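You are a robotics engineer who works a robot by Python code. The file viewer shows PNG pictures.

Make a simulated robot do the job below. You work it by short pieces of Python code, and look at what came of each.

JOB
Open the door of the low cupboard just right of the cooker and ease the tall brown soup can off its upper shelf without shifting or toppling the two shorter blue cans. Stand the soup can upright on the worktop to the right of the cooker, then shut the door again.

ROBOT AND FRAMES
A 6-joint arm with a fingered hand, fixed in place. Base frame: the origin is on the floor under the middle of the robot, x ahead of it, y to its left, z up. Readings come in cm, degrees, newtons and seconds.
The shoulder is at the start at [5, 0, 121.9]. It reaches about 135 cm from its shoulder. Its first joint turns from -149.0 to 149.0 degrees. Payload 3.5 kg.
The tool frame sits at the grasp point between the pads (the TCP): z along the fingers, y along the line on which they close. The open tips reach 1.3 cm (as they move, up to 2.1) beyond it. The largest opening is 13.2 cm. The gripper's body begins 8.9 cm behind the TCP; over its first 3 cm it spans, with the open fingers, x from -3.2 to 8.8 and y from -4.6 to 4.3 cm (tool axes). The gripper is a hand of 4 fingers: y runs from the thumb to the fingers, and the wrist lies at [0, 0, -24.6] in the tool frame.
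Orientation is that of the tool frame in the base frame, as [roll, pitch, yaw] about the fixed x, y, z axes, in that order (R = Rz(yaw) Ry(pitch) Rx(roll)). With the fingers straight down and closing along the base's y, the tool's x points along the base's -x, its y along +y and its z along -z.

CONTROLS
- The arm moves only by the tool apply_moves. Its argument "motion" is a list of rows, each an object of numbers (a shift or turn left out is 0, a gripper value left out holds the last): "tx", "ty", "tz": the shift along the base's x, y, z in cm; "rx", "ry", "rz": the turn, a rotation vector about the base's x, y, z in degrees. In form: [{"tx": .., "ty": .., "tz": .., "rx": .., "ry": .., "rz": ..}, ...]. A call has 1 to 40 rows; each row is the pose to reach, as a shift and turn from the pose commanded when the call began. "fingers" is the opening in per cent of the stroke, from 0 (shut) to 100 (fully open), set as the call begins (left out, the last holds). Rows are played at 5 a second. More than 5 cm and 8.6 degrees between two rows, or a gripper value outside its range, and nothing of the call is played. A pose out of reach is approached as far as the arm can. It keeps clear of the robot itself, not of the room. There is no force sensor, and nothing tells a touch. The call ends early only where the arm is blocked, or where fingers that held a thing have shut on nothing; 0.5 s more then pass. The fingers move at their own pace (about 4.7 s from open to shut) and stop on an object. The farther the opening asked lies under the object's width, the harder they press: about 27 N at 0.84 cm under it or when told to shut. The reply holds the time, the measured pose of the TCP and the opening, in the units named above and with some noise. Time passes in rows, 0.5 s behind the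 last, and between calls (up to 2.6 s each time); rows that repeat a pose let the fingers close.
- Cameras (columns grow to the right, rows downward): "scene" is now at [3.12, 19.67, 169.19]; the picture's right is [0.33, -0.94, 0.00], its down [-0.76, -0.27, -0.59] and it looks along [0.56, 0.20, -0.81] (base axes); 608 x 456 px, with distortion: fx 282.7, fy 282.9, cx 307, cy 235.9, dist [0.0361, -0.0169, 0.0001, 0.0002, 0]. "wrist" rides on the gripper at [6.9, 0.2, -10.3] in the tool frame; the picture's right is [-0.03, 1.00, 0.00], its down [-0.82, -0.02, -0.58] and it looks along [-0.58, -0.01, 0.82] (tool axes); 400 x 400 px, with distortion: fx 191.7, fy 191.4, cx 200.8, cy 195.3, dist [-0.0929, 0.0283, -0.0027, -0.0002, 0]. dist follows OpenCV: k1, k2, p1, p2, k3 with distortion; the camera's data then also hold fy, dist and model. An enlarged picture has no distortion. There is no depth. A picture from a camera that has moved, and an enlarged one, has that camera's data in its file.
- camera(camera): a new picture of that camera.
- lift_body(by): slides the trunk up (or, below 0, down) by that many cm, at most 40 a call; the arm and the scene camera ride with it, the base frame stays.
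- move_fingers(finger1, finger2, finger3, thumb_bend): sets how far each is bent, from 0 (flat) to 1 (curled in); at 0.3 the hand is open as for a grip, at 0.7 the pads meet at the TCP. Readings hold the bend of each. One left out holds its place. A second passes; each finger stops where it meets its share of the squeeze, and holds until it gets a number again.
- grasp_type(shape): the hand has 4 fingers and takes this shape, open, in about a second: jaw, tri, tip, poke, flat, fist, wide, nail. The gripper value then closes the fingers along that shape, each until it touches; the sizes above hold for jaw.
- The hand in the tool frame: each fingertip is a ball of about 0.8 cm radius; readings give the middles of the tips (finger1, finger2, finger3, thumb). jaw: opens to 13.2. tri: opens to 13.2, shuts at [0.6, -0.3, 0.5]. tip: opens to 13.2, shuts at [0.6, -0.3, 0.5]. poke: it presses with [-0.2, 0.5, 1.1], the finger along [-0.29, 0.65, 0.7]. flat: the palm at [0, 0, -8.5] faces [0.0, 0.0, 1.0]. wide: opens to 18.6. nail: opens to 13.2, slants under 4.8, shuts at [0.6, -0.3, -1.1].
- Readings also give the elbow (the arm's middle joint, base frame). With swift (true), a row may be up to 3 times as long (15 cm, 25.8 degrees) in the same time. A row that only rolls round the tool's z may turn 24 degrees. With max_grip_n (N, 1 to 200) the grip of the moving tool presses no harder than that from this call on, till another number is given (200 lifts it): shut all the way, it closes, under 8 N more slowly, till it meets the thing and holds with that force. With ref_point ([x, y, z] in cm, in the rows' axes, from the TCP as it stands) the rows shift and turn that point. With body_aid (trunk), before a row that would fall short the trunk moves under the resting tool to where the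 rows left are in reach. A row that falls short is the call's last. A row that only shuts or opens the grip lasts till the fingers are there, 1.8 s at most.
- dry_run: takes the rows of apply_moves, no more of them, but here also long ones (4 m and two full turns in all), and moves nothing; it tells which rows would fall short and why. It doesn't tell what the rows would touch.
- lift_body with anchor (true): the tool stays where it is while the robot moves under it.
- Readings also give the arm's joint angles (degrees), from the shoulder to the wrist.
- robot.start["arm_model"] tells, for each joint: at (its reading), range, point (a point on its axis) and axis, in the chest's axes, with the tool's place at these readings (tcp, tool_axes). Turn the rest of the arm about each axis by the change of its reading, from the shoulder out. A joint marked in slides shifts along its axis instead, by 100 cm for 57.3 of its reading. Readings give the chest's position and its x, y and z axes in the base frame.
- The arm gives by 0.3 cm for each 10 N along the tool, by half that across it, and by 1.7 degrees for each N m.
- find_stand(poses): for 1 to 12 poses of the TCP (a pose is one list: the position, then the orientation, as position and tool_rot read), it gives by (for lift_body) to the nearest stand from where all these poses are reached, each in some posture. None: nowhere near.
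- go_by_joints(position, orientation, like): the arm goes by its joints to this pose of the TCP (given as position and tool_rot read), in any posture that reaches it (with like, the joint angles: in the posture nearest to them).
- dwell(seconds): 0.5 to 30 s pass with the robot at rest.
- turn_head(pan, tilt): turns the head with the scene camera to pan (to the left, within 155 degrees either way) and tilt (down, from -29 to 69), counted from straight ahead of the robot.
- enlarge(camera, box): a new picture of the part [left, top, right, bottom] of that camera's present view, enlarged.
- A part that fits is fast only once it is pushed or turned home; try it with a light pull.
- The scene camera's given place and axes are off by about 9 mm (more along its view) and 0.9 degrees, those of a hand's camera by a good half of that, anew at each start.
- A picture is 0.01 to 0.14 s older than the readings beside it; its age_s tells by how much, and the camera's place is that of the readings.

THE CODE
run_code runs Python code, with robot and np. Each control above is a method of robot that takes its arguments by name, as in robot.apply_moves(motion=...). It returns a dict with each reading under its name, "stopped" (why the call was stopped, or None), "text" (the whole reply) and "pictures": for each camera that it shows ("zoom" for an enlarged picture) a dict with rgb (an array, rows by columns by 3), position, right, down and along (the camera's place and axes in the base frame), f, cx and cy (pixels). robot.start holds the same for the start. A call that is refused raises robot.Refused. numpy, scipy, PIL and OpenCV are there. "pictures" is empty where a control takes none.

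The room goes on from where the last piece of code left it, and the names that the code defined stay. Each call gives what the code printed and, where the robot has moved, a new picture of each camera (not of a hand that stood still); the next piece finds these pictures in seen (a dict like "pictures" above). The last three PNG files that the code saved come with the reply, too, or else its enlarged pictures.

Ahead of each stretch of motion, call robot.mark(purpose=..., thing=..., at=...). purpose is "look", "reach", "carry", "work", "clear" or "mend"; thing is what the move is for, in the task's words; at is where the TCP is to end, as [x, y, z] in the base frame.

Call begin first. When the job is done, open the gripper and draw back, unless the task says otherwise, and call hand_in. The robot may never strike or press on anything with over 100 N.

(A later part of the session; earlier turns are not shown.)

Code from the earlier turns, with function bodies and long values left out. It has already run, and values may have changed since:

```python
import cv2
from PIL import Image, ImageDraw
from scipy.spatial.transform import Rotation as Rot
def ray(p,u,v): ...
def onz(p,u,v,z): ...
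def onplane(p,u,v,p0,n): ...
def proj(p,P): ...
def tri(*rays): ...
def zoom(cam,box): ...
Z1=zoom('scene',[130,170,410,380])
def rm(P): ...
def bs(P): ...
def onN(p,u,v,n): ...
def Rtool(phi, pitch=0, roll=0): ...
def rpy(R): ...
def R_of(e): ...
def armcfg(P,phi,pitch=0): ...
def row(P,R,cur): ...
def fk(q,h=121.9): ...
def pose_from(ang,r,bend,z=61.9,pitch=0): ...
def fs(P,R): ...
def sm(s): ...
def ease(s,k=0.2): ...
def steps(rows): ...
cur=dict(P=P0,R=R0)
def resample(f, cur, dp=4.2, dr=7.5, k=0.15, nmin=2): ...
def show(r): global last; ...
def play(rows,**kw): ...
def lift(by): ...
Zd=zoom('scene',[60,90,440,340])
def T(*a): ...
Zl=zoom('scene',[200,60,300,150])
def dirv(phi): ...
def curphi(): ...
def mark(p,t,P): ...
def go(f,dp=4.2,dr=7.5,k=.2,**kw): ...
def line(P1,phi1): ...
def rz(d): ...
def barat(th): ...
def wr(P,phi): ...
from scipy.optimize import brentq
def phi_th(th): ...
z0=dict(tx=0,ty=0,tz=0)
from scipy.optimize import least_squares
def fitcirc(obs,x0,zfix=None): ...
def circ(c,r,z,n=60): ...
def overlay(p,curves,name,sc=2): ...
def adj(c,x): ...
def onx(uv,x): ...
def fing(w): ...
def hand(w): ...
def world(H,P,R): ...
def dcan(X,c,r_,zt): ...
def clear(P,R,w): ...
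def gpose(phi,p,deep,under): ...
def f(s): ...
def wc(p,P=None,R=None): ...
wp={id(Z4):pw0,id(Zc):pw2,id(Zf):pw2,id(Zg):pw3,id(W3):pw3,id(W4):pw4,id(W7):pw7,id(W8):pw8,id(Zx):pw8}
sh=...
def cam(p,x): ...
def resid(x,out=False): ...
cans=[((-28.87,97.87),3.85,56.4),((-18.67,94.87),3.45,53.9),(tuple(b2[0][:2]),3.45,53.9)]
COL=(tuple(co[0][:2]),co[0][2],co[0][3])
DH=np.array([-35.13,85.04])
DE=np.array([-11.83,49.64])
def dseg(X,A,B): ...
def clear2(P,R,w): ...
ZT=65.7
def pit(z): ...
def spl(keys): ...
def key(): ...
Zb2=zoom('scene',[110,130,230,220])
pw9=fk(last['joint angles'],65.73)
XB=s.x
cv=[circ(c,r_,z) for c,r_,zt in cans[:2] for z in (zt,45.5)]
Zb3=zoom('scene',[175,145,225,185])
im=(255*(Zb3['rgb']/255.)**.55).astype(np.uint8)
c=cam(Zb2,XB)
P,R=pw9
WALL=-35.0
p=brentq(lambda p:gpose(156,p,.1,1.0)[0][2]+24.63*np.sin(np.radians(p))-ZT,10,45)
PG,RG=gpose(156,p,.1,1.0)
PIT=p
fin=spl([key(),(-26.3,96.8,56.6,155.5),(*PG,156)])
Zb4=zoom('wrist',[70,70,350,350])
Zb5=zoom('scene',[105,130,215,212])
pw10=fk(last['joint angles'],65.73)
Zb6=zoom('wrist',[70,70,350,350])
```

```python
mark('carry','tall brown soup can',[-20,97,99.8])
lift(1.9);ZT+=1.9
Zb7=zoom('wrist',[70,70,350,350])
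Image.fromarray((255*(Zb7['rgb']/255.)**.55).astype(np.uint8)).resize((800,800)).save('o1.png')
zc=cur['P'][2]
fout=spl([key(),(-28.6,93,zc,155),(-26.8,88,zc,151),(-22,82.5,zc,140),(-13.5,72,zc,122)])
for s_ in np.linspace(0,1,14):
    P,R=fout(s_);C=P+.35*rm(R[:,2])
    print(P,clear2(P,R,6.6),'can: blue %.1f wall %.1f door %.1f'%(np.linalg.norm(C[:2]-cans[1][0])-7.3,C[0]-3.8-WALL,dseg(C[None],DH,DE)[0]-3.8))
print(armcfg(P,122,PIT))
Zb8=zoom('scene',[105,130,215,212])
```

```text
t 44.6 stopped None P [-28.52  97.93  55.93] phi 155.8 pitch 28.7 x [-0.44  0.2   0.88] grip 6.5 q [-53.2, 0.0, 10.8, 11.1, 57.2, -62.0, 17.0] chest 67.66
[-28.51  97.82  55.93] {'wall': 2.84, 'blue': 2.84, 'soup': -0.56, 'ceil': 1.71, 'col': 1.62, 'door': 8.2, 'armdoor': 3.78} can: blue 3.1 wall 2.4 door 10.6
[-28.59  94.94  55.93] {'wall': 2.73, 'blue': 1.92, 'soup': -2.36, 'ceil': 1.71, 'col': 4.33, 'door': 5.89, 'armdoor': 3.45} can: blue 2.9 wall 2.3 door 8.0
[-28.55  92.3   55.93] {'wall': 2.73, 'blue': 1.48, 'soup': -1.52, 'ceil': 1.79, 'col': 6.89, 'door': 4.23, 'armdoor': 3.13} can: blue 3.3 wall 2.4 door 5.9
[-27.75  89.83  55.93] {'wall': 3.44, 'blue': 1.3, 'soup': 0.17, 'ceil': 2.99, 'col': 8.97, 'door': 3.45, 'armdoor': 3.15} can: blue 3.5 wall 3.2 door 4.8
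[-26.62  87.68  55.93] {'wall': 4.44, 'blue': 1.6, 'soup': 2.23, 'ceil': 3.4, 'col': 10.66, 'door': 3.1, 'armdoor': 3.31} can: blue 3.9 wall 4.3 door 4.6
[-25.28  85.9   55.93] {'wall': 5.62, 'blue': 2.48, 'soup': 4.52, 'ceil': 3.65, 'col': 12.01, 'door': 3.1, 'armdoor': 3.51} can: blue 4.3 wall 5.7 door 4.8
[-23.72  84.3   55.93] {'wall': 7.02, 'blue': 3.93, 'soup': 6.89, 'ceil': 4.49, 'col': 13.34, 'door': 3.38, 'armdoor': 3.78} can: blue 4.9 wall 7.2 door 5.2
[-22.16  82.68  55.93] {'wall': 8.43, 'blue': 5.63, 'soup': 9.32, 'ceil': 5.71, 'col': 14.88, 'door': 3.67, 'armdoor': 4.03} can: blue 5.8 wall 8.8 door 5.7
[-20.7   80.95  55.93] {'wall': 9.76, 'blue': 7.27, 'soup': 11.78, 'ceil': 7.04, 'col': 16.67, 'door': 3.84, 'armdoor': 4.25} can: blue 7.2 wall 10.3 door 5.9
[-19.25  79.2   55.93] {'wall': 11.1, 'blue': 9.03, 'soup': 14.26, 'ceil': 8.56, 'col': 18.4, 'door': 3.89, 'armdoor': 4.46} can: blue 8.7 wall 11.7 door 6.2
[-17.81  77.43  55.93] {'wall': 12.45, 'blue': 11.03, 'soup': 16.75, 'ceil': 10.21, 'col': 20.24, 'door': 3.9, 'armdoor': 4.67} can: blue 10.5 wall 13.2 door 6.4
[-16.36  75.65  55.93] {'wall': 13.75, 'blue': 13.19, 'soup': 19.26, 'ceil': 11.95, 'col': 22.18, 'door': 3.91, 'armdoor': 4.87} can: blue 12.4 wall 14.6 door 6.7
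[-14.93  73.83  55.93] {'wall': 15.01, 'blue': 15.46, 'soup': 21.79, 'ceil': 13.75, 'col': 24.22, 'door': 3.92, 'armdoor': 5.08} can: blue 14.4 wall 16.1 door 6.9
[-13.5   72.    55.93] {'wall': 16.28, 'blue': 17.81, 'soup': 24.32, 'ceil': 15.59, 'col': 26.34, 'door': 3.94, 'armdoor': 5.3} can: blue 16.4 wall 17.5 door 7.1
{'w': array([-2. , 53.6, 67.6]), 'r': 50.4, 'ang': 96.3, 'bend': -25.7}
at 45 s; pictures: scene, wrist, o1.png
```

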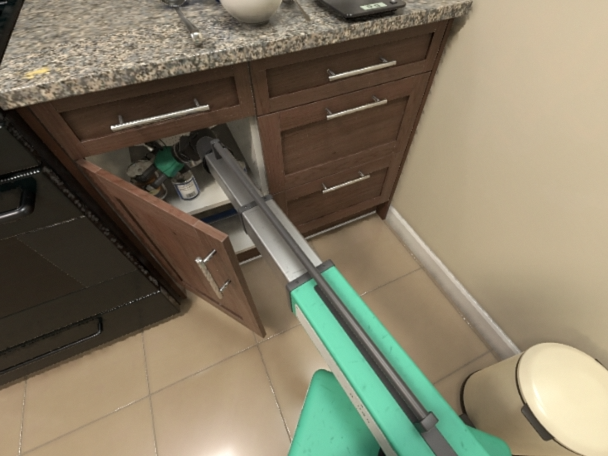

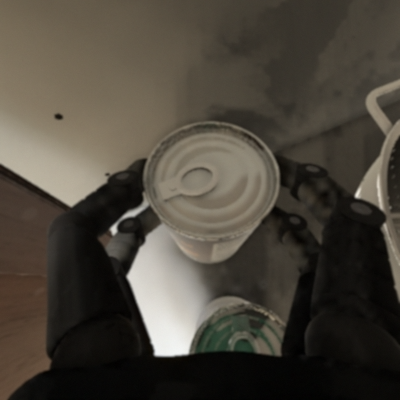

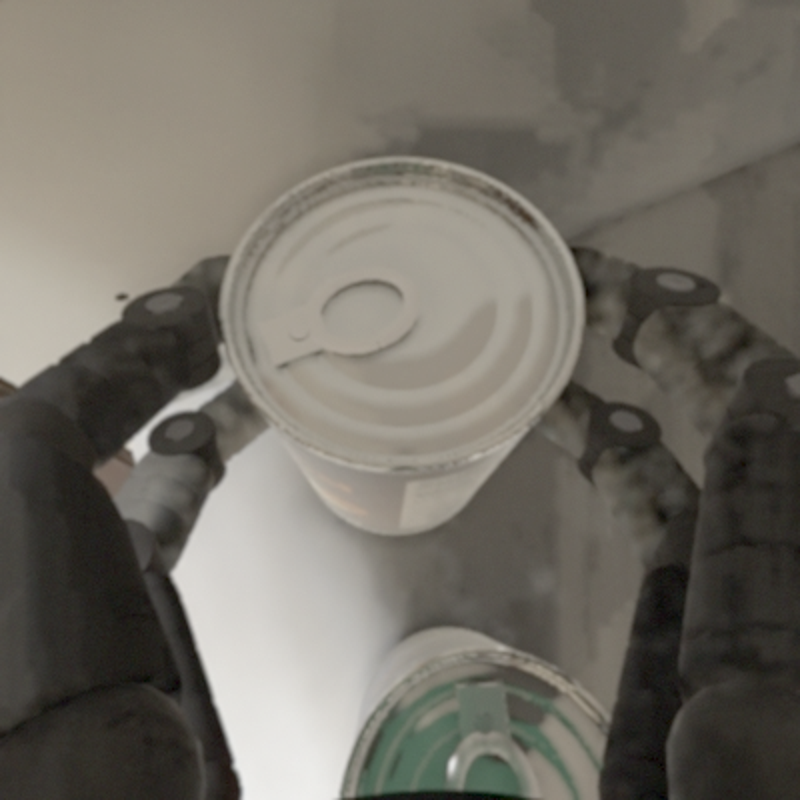

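```python
fout=spl([key(),(-28.7,92.5,zc,155),(-27.5,87.3,zc,151),(-22.4,81.7,zc,140),(-13.7,71.6,zc,122)])
cs=[clear2(*fout(s_),6.6) for s_ in np.linspace(0,1,40)]
print({k:min(c[k] for c in cs) for k in cs[0]},armcfg(fout(1)[0],122,PIT))
go(fout,dp=1.7,dr=3,k=.2)
Zb9=zoom('scene',[105,125,275,252])
```

```text
{'wall': 2.6, 'blue': 1.52, 'soup': -2.47, 'ceil': 1.71, 'col': 1.62, 'door': 1.99, 'armdoor': 2.77} {'w': array([-2.2, 53.2, 67.6]), 'r': 50.0, 'ang': 96.6, 'bend': -25.4}
24 [1.6 2.5] every row is in reach
t 49.7 stopped None P [-13.69  71.74  56.04] phi 122.3 pitch 28.1 x [-0.25  0.4   0.88] grip 6.49 q [-51.5, 0.0, 0.5, 0.7, 39.0, -37.3, 44.7] chest 67.58
at 50 s; pictures: scene, wrist, 142_zoom.png
```

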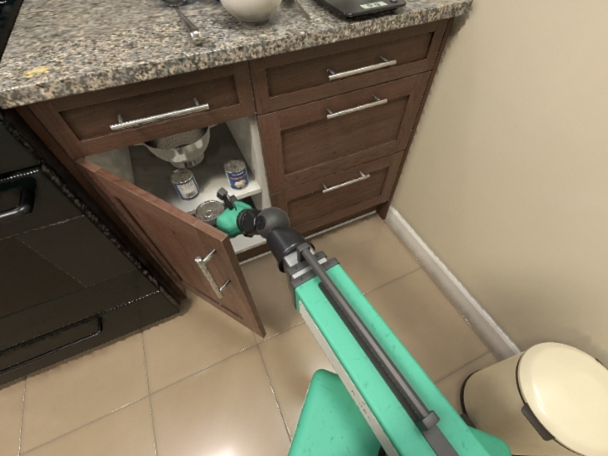

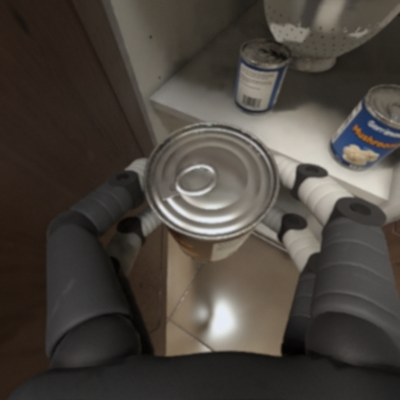

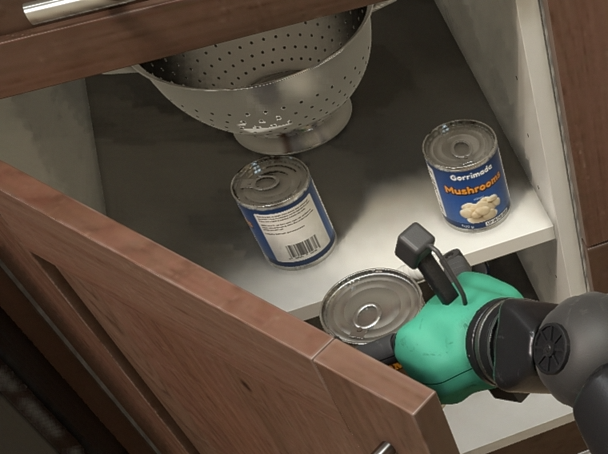

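```python
sh[id(Zb9)]=67.63
overlay(cam(Zb9,XB),[circ(c,r_,z) for c,r_,zt in cans[1:] for z in (zt,45.5)]+[circ(*COL)],'o1.png')
lift(24)
if last['stopped'] is None and last['grip_width']>6: lift(23.5)
ZT+=47.5
Zc1=zoom('wrist',[0,0,400,200])
Zc2=zoom('scene',[90,90,300,250])
```

```text
t 52.9 stopped None P [-13.58  71.69  79.94] phi 122.3 pitch 28.1 x [-0.25  0.4   0.88] grip 6.49 q [-51.5, 0.0, 0.5, 0.7, 39.1, -37.3, 44.5] chest 91.58
t 56.2 stopped None P [-13.73  71.7  103.47] phi 122.0 pitch 28.2 x [-0.25  0.4   0.88] grip 6.49 q [-51.5, 0.0, 0.5, 0.7, 38.9, -37.4, 44.7] chest 115.19
at 56 s; pictures: scene, wrist, o1.png
```

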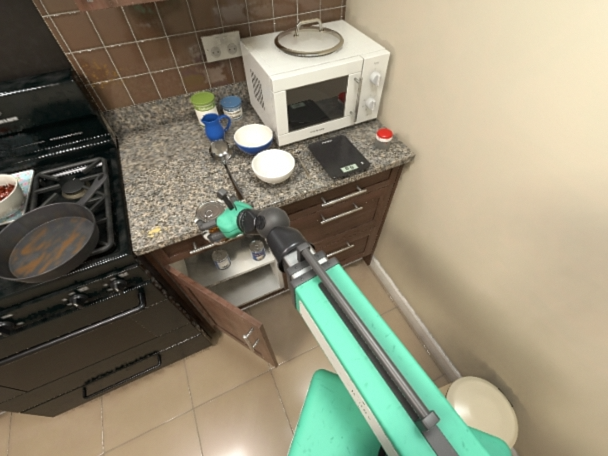

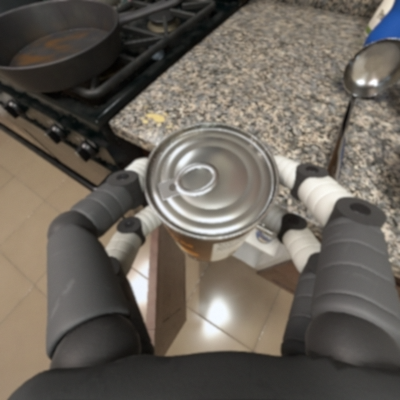

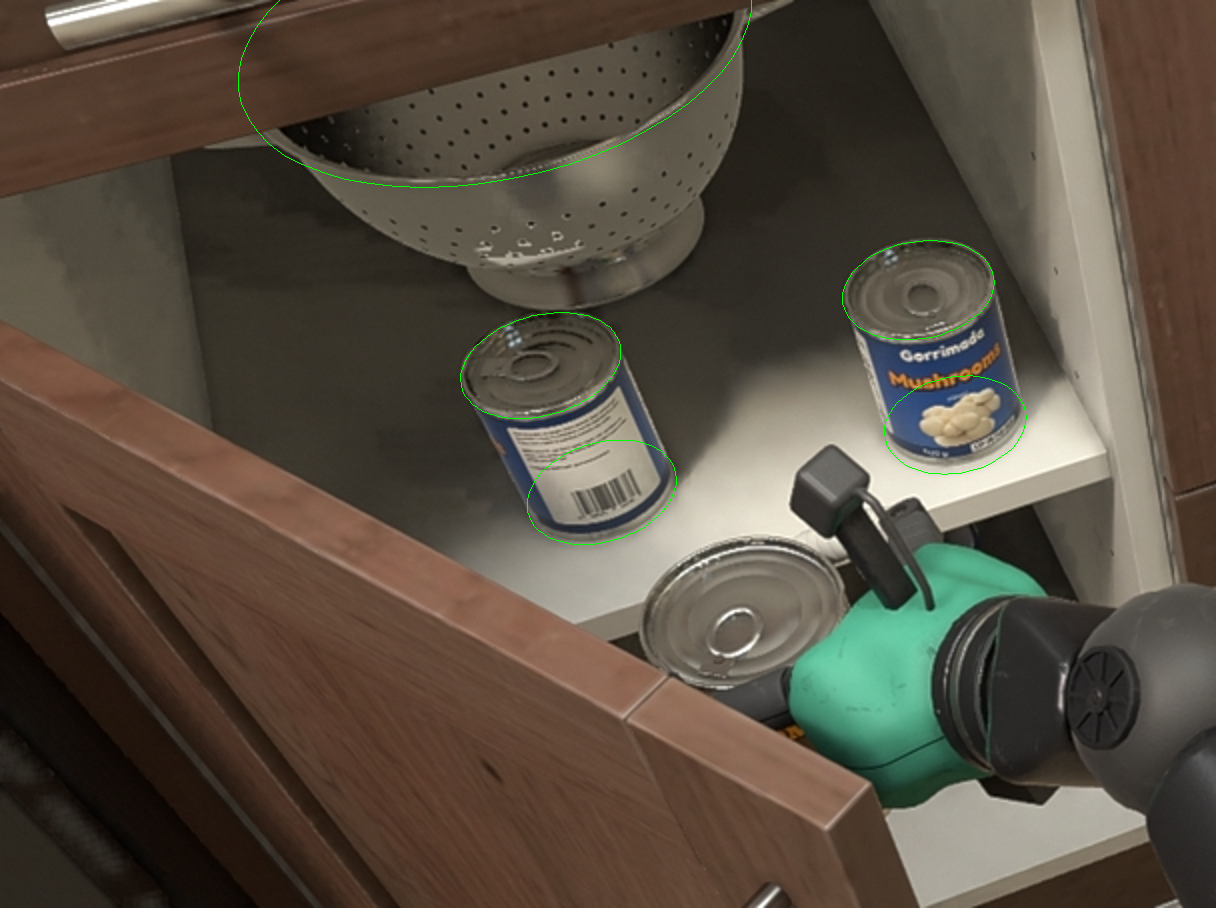

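```python
W11=seen['wrist'];pw11=fk(last['joint angles'],115.14);wp[id(W11)]=pw11;S11=seen['scene'];sh[id(S11)]=115.14
zc=cur['P'][2];print(pit(zc),PIT)
fc=spl([key(),(-19.5,94.5,zc,116)])
go(fc,dp=2.2,dr=3,k=.3)
W12=robot.camera(camera='wrist')['pictures']['wrist'];pw12=fk(last['joint angles'],115.14);wp[id(W12)]=pw12
def ortho(c,z,u0,u1,n0,n1,st=.1):
    U,N=np.meshgrid(np.arange(u0,u1,st),np.arange(n1,n0,-st));uv=proj(c,bs(np.stack([U.ravel(),N.ravel(),np.full(U.size,z)],1))).astype(np.float32)
    return cv2.remap(cv2.cvtColor(c['rgb'],cv2.COLOR_RGB2GRAY),uv[:,0].reshape(U.shape),uv[:,1].reshape(U.shape),cv2.INTER_LINEAR).astype(np.float32)
for z in np.arange(90.4,92.7,.3):
    A=ortho(cam(W11,XB),z,-33,-17,102,112);B=ortho(cam(W12,XB),z,-31,-19,104,110)
    m=cv2.matchTemplate(A,cv2.GaussianBlur(B,(0,0),1.5),cv2.TM_CCOEFF_NORMED);i,j=np.unravel_index(m.argmax(),m.shape);print(round(z,1),round(m.max(),2),i-20,j-20)
Zc3=zoom('wrist',[70,70,350,350]);Zc4=zoom('scene',[150,130,260,212])
```

```text
28.27511273844451 28.275112738444502
16 [2.1 0.5] every row is in reach
t 59.8 stopped None P [-19.45  94.6  103.44] phi 116.5 pitch 28.0 x [-0.2   0.42  0.88] grip 6.49 q [-55.5, 0.0, 7.0, 7.2, 27.2, -32.0, 59.1] chest 115.2
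90.4 0.08 3 -20
90.7 0.14 -20 6
91.0 0.16 -20 6
91.3 0.11 -15 10
91.6 0.07 -9 14
91.9 0.09 -20 14
92.2 0.09 -19 14
92.5 0.08 -10 12
at 60 s; pictures: scene, wrist, 152_zoom.png, 153_zoom.png
```

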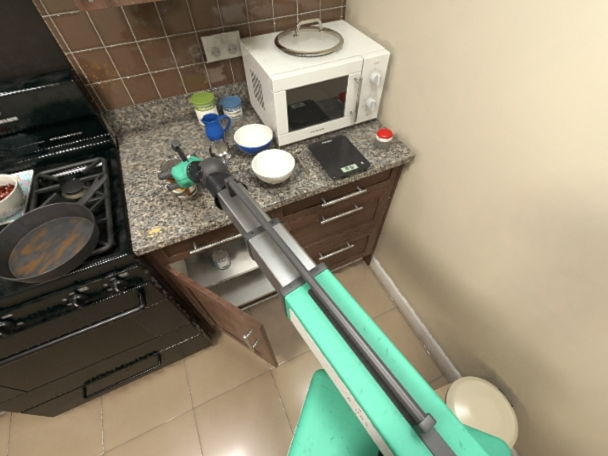

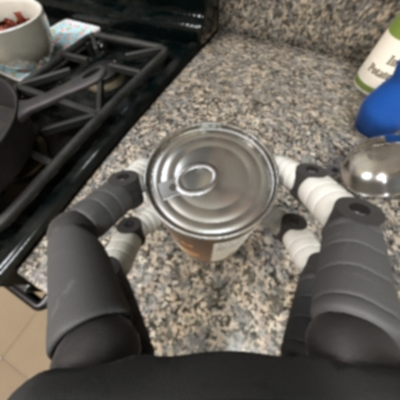

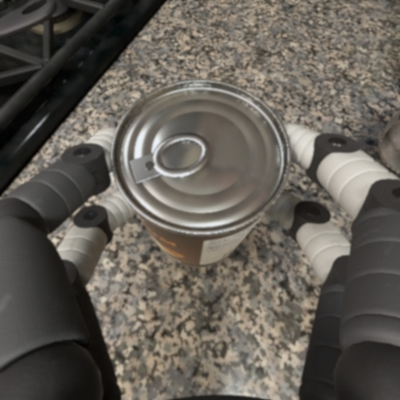

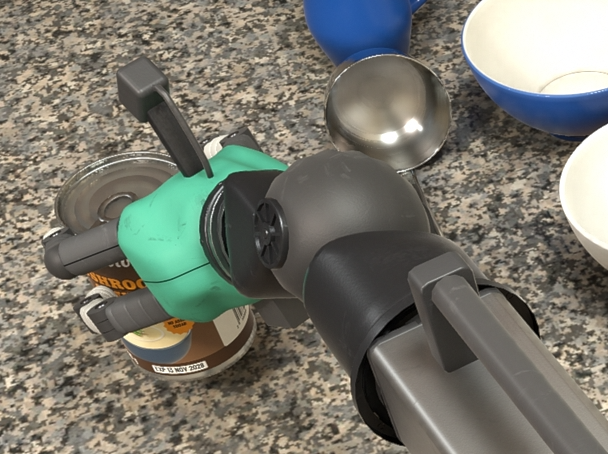

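```python
wp[id(Zc3)]=pw12;sh[id(Zc4)]=115.14
for (pa,pb,bx,bl) in[(W11,Zc3,(-18.5,-14,84,90),1.5),(W11,W12,(-34,-20,114,124),2),(Zd,Zc3,(-18.5,-14,84,90),1.5),(Zd,Z1,(-28,-10,84,96),.5)]:
  o=[]
  for z in np.arange(90.4,92.9,.4):
    A=ortho(cam(pa,XB),z,bx[0]-2,bx[1]+2,bx[2]-2,bx[3]+2);B=ortho(cam(pb,XB),z,*bx)
    m=cv2.matchTemplate(A,cv2.GaussianBlur(B,(0,0),bl),cv2.TM_CCOEFF_NORMED);i,j=np.unravel_index(m.argmax(),m.shape);o.append((round(float(z),1),round(float(m.max()),2),int(i-20),int(j-20)))
  print(o)
print('top',fitcirc([(cam(Zc3,XB),[(113,160),(135,107),(200,80),(262,103),(290,158),(265,210),(200,237),(135,210)]),(cam(Zc4,XB),[(54,212),(80,171),(140,151)])],[-19.5,95,3.8,105.5]))
print('bottom',fitcirc([(cam(Zc3,XB),[(170,256),(200,266),(232,256)]),(cam(Zc4,XB),[(140,370),(180,382),(225,370),(250,346),(256,328)])],[-19.5,95,3.8,95]))
```

```text
[(90.4, 0.25, 15, 5), (90.8, 0.27, 18, 5), (91.2, 0.27, 20, 5), (91.6, 0.22, 20, -3), (92.0, 0.15, -12, 7), (92.4, 0.15, -8, 8), (92.8, 0.16, -3, 9)]
[(90.4, 0.94, -13, -5), (90.8, 0.95, -9, -4), (91.2, 0.96, -5, -3), (91.6, 0.96, -1, -2), (92.0, 0.96, 3, -1), (92.4, 0.96, 6, 0), (92.8, 0.96, 11, 2)]
[(90.4, 0.91, -20, -1), (90.8, 0.91, -13, -1), (91.2, 0.92, -7, 0), (91.6, 0.91, -1, 0), (92.0, 0.9, 5, 1), (92.4, 0.85, 12, 1), (92.8, 0.81, 18, 2)]
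[(90.4, 0.95, -6, 0), (90.8, 0.96, -4, 0), (91.2, 0.94, -2, 0), (91.6, 0.95, 1, 1), (92.0, 0.97, 3, 1), (92.4, 0.96, 5, 1), (92.8, 0.92, 7, 1)]
top (array([-19.49,  94.74,   3.65, 106.16]), np.float64(0.1))
bottom (array([-19.57,  95.06,   3.75,  95.06]), np.float64(0.14))
at 60 s; pictures: none, as the robot has not moved
```

```python
lift(-3.45);ZT-=3.45
Zc5=zoom('wrist',[70,70,350,350]);Zc6=zoom('scene',[150,140,230,200])
```

```text
t 60.9 stopped None P [-19.42  94.6  100.04] phi 116.5 pitch 28.2 x [-0.21  0.43  0.88] grip 6.49 q [-55.5, 0.0, 7.0, 7.2, 26.9, -32.0, 59.3] chest 111.81
at 61 s; pictures: scene, wrist, 156_zoom.png, 157_zoom.png
```

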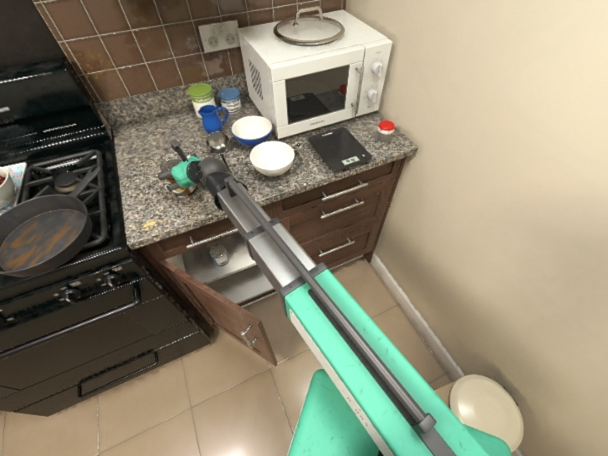

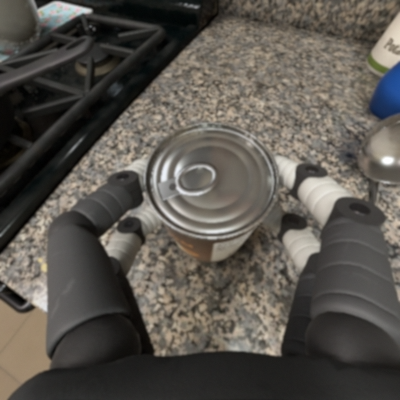

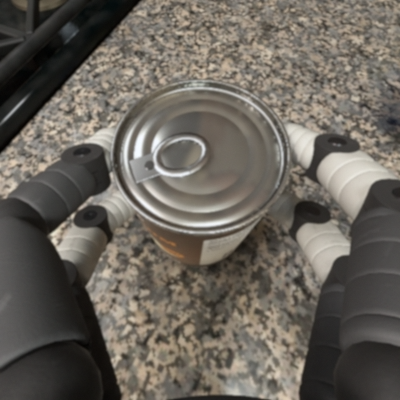

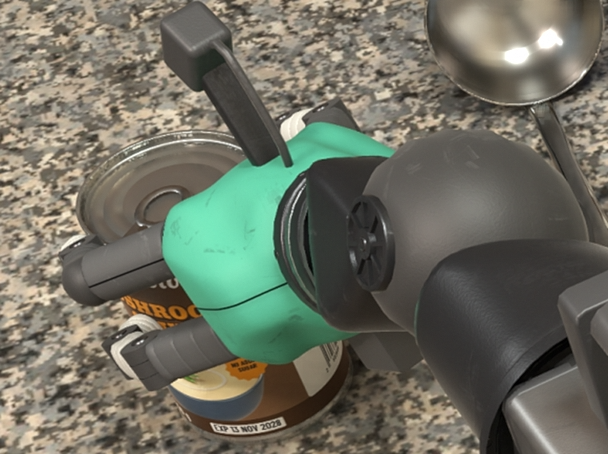

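```python
Pa=rm(cur['P']);Pb=Pa-11*dirv(108)+[0,0,3.5]
mark('clear','tall brown soup can',Pb)
play([z0],fingers=78)
fr=spl([key(),(*(Pa-4*dirv(115)+[0,0,.8]),115.5),(*Pb,112)])
go(fr,dp=2.5,dr=4,k=.3)
Zc7=zoom('scene',[140,135,230,205])
```

```text
t 62.5 stopped None P [-19.61  94.69 100.01] phi 116.0 pitch 28.3 x [-0.2   0.43  0.88] grip 9.76 q [-55.7, 0.0, 7.0, 7.2, 26.0, -31.8, 60.4] chest 111.81
7 [2.4 2.5] every row is in reach
t 64.1 stopped None P [-15.96  84.17 103.42] phi 112.2 pitch 19.4 x [-0.12  0.31  0.94] grip 9.76 q [-55.3, 0.0, 3.3, 3.6, 30.6, -22.7, 57.5] chest 111.81
at 64 s; pictures: scene, wrist, 162_zoom.png
```

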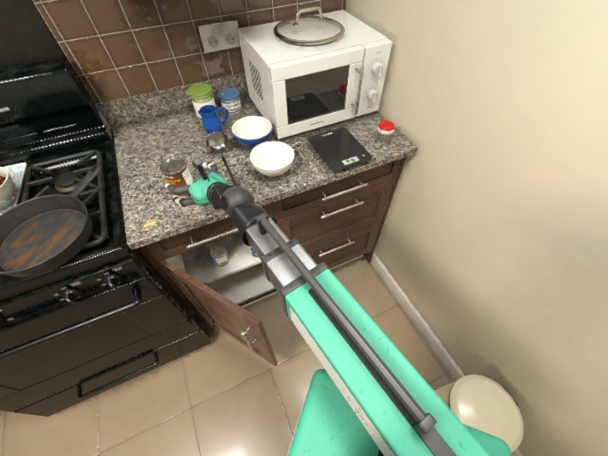

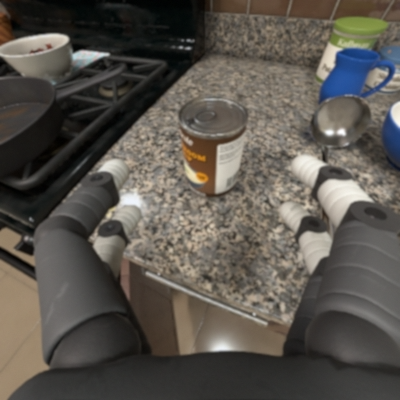

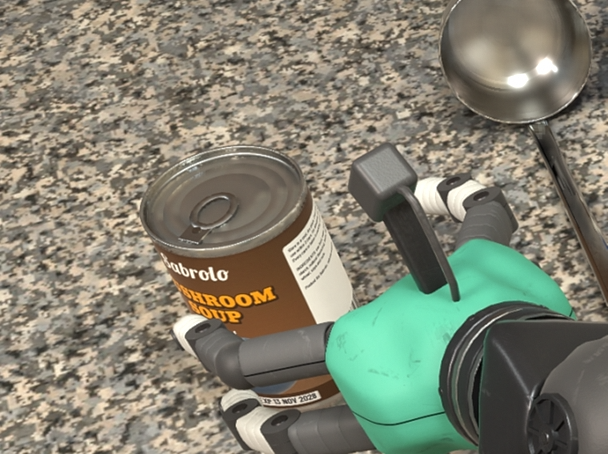

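```python
S13=seen['scene'];Zd1=zoom('scene',[150,245,290,350]);sh[id(Zd1)]=111.75
HO=np.array([-36.8,84.55,0])
def doorpt(th,s_,off): return HO+rz(-th-.4)@np.array([s_,-off,0])
overlay(cam(Zd1,XB),[np.array([doorpt(56,s_,0)+[0,0,73.6] for s_ in(0,42.7)])],'o1.png')
def pushpose(th,gap,zt):
    rel=4-14*(1-th/56);phi=90-th+rel;R=Rtool(phi,5)
    M=doorpt(th,30.5,.8+.8*abs(np.sin(np.radians(rel)))+.16+gap)
    P=M-.5*dirv(phi);P[2]=zt-24.63*np.sin(np.radians(5));return P,R,phi
for th in(56,45,35,25,15,5,0):
    P,R,ph=pushpose(th,0,71.65);print(th,P,armcfg(P,ph,5))
P1,R1,ph=pushpose(56,2.5,ZT);print(armcfg(P1,ph,5))
def ik(P,R,q):
    def full(x): return np.array([x[0],0,x[1],x[1],*x[2:]])
    def res(x):
        p_,r_=fk(full(x),ZT);return np.r_[p_-P,Rot.from_matrix(r_@R.T).as_rotvec(degrees=True)]
    s=least_squares(res,[q[0],q[2],*q[4:]]);return full(s.x)
qa_=ik(cur['P'],cur['R'],last['joint angles']);qb_=ik(bs(P1),R1,[-95,0,3,3,95,100,0]);print(qa_,qb_)
def f(s):
    q=qa_+(qb_-qa_)*s;s2=sm(s/.45);q[[4,6]]=(qa_+(qb_-qa_)*s2)[[4,6]];q[2:4]-=1.5*np.sin(np.pi*s)
    P,R=fk(q,ZT);return rm(P),R
print([f(s_)[0] for s_ in np.linspace(0,1,8)])
mark('reach','cupboard door',pushpose(56,0,71.65)[0])
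go(f,dp=4,dr=6.5,k=.2,fingers=0)
```

```text
56 [-21.16  58.28  69.5 ] {'w': array([-40.5,  43.2,  71.6]), 'r': 59.2, 'ang': 138.0, 'bend': 100.0}
45 [-16.43  61.79  69.5 ] {'w': array([-33.4,  44.1,  71.6]), 'r': 54.8, 'ang': 132.3, 'bend': 86.1}
35 [-12.8   65.68  69.5 ] {'w': array([-27.3,  45.9,  71.6]), 'r': 52.4, 'ang': 126.1, 'bend': 72.3}
25 [-9.92 70.11 69.5 ] {'w': array([-21.7,  48.6,  71.6]), 'r': 51.7, 'ang': 119.3, 'bend': 58.0}
15 [-7.85 74.98 69.5 ] {'w': array([-16.7,  52.1,  71.6]), 'r': 52.6, 'ang': 112.7, 'bend': 43.9}
5 [-6.66 80.12 69.5 ] {'w': array([-12.5,  56.3,  71.6]), 'r': 55.1, 'ang': 106.9, 'bend': 30.6}
0 [-6.4  82.75 69.5 ] {'w': array([-10.7,  58.6,  71.6]), 'r': 56.8, 'ang': 104.5, 'bend': 24.5}
{'w': array([-42.6,  41.8, 111.6]), 'r': 59.9, 'ang': 140.3, 'bend': 102.3}
[-55.51   0.     3.43   3.43  29.55 -22.41  58.48] [-95.33   0.     3.42   3.42  95.11 102.28   1.1 ]
[array([-16.1 ,  84.04, 103.48]), array([-20.74,  82.12, 110.26]), array([-21.16,  79.65, 113.08]), array([-20.4 ,  76.71, 110.61]), array([-19.98,  73.07, 110.  ]), array([-20.18,  68.71, 109.63]), array([-21.26,  63.4 , 109.47]), array([-23.24,  56.89, 109.51])]
18 [3.2 6.4] every row is in reach
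t 68.3 stopped None P [-23.11  56.92 109.52] phi 38.1 pitch 5.2 x [0.07 0.06 1.  ] grip 0.01 q [-95.3, 0.0, 3.3, 3.5, 95.3, 102.1, 0.9] chest 111.85
at 68 s; pictures: scene, wrist, o1.png
```

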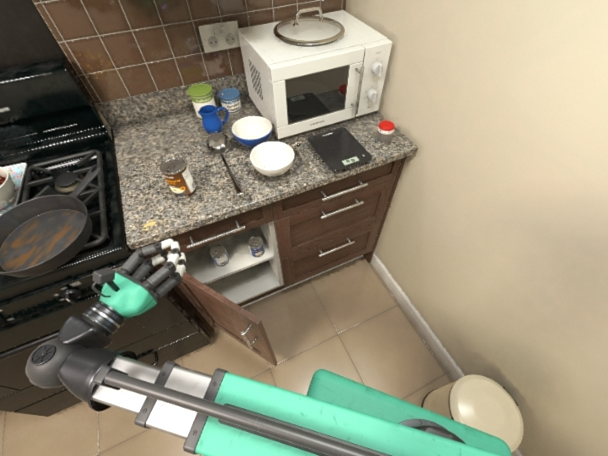

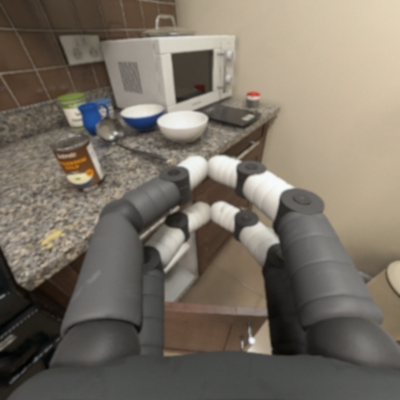

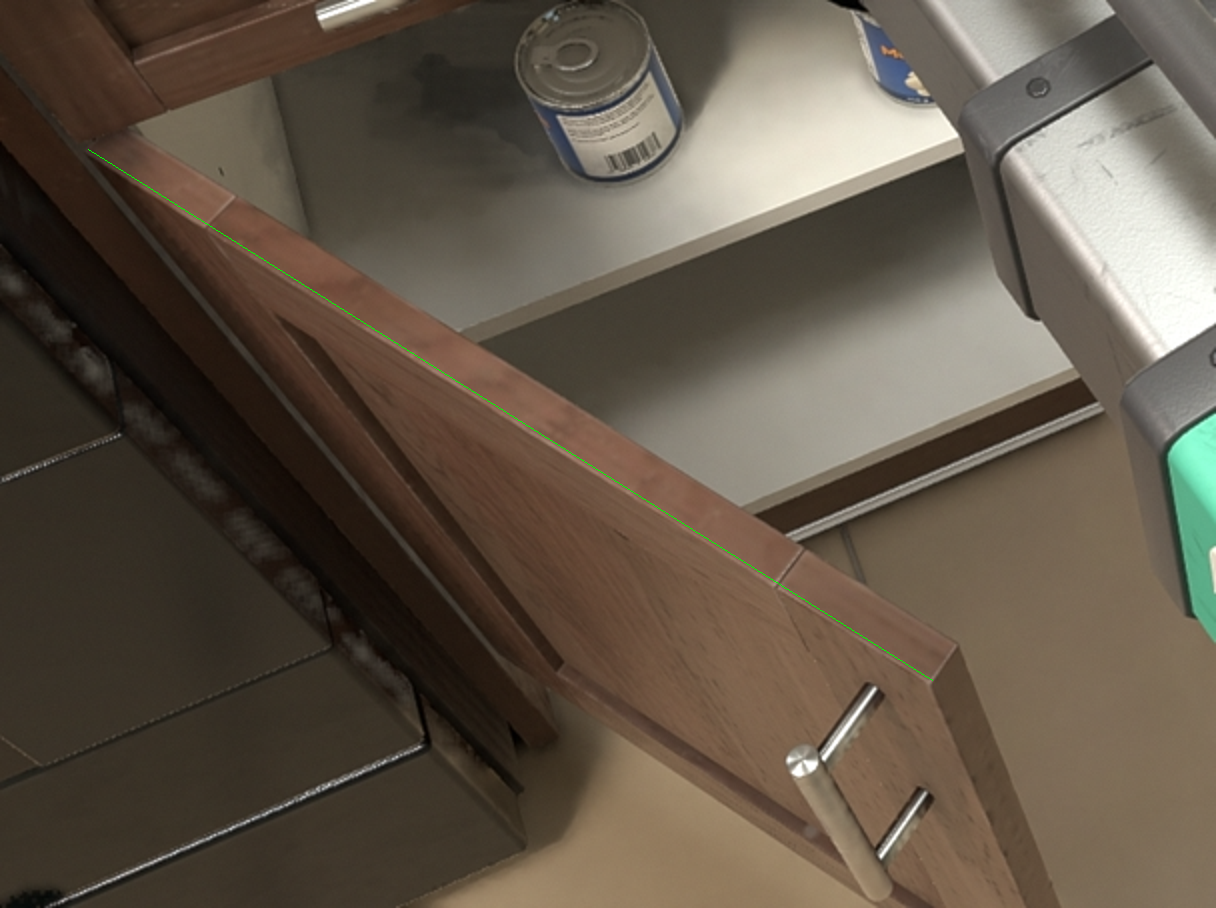

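```python
lift(-40);ZT-=40
assert last['stopped'] is None
def f(s):
    if s<.08: P,R,_=pushpose(56,2.5*(1-s/.08),ZT)
    else:
        u=(s-.08)/.92;P,R,_=pushpose(56*(1-u),-.1*u,ZT)
    return P,R
mark('work','cupboard door',f(1)[0])
go(f,dp=1.5,dr=3.5,k=.3)
Zd2=zoom('scene',[190,85,310,175]);Zd3=zoom('wrist',[100,40,400,340])
print(last['fingertips'])
```

```text
t 73.4 stopped None P [-23.07  57.    69.56] phi 38.0 pitch 5.0 x [0.07 0.06 1.  ] grip 0.01 q [-95.3, 0.0, 3.3, 3.5, 95.1, 102.1, 0.9] chest 71.71
31 [1.5 2.1] every row is in reach
t 80.1 stopped None P [-6.33 82.92 69.55] phi 79.8 pitch 5.0 x [0.02 0.09 1.  ] grip 1.19 q [-59.5, 0.0, 2.5, 2.7, 101.9, 25.1, -10.7] chest 71.7
[[1.81, 0.73, 0.44], [-1.79, 0.91, 0.35], [-1.8, -0.82, 0.2], [1.82, -0.84, 0.26]]
at 81 s; pictures: scene, wrist, 171_zoom.png, 172_zoom.png
```

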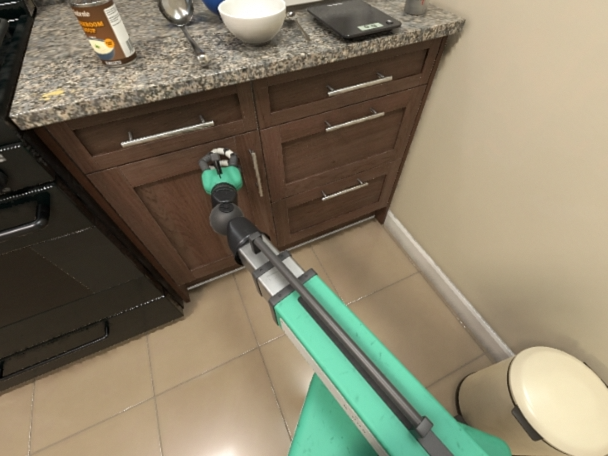

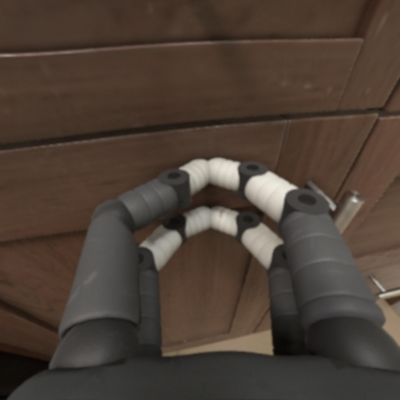

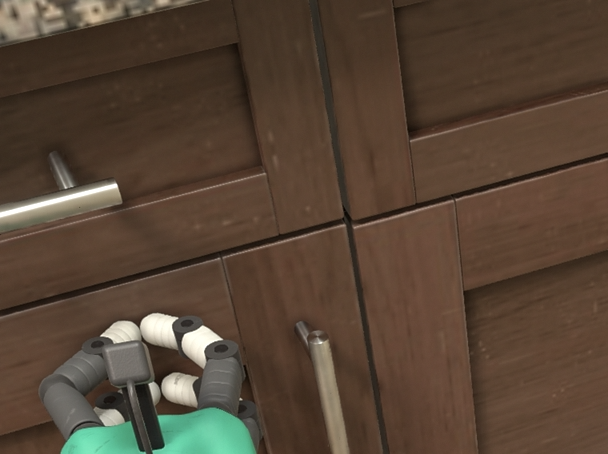

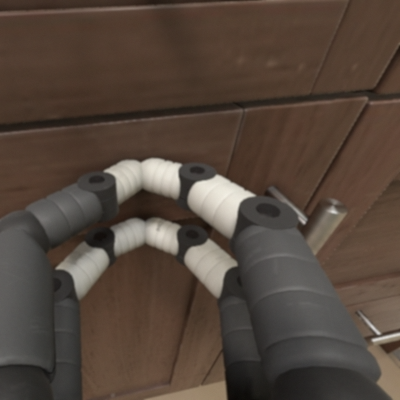

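```python
sh[id(Zd2)]=71.7
a1=rm(onz(cam(Zd2,XB),318,337,70.07));a0=rm(onz(cam(Zl,XB),286,297,70.07));print(a0,a1)
print(rm(onz(cam(Zl,XB),317,170,73.65)),rm(onz(cam(Zd2,XB),345,223,73.65)))
if abs(a1[1]-a0[1])<.4:
    Pa=rm(cur['P']);Pb=np.array([-9,66,Pa[2]]);pa=curphi()
    mark('clear','cupboard door',Pb)
    go(lambda s:(Pa+(Pb-Pa)*s,Rtool(pa+(52-pa)*s,5)),dp=2.5,dr=4.5,k=.25,fingers=60)
    Zd4=zoom('scene',[190,85,310,175]);Zd5=zoom('scene',[0,0,420,315])
```

```text
[ 2.37 80.31 70.07] [ 2.34 80.37 70.07]
[ 5.9  84.19 73.65] [ 5.85 84.3  73.65]
10 [2.3 3.7] every row is in reach
t 83.4 stopped None P [-9.04 66.19 69.57] phi 52.0 pitch 4.9 x [0.06 0.07 1.  ] grip 8.05 q [-77.6, 0.0, 0.8, 1.0, 95.2, 70.7, -1.5] chest 71.7
at 83 s; pictures: scene, wrist, 176_zoom.png, 177_zoom.png
```

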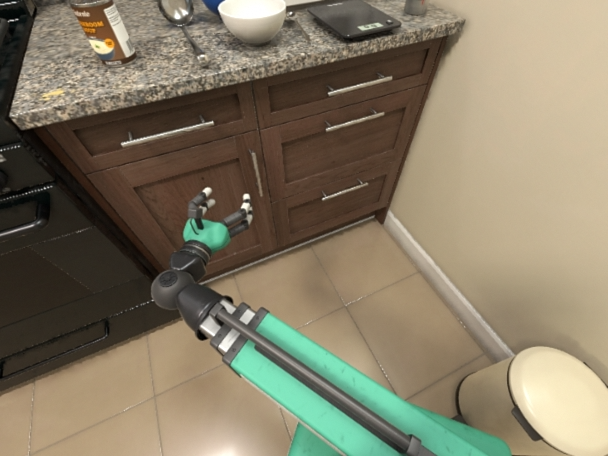

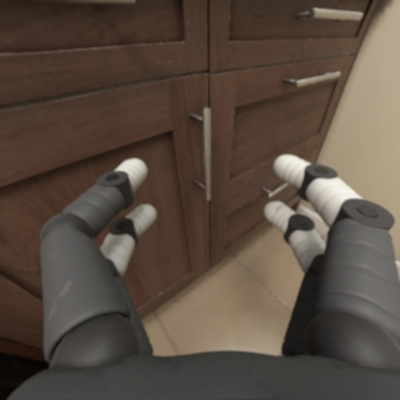

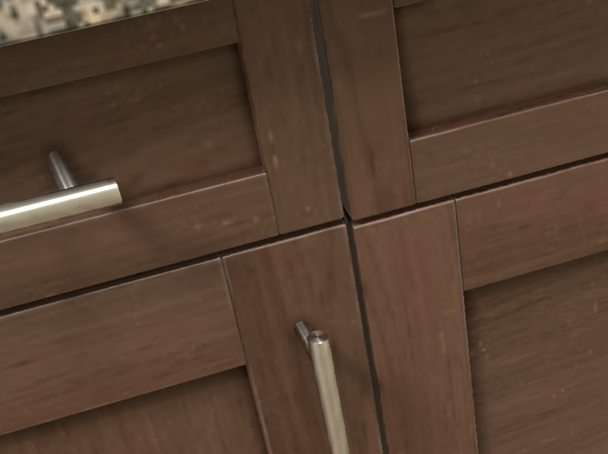

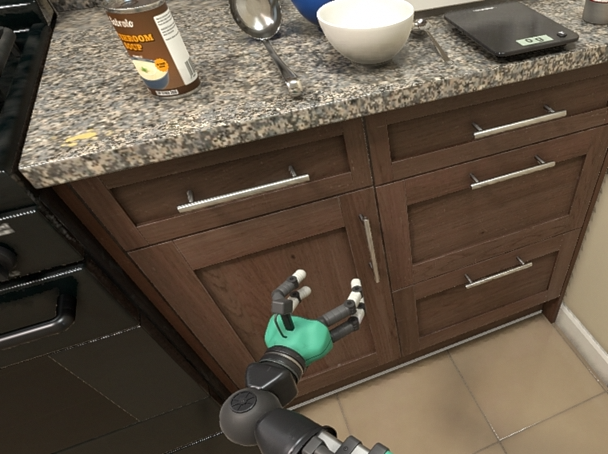

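Request:
hand_in()

```text
Handed in.
```

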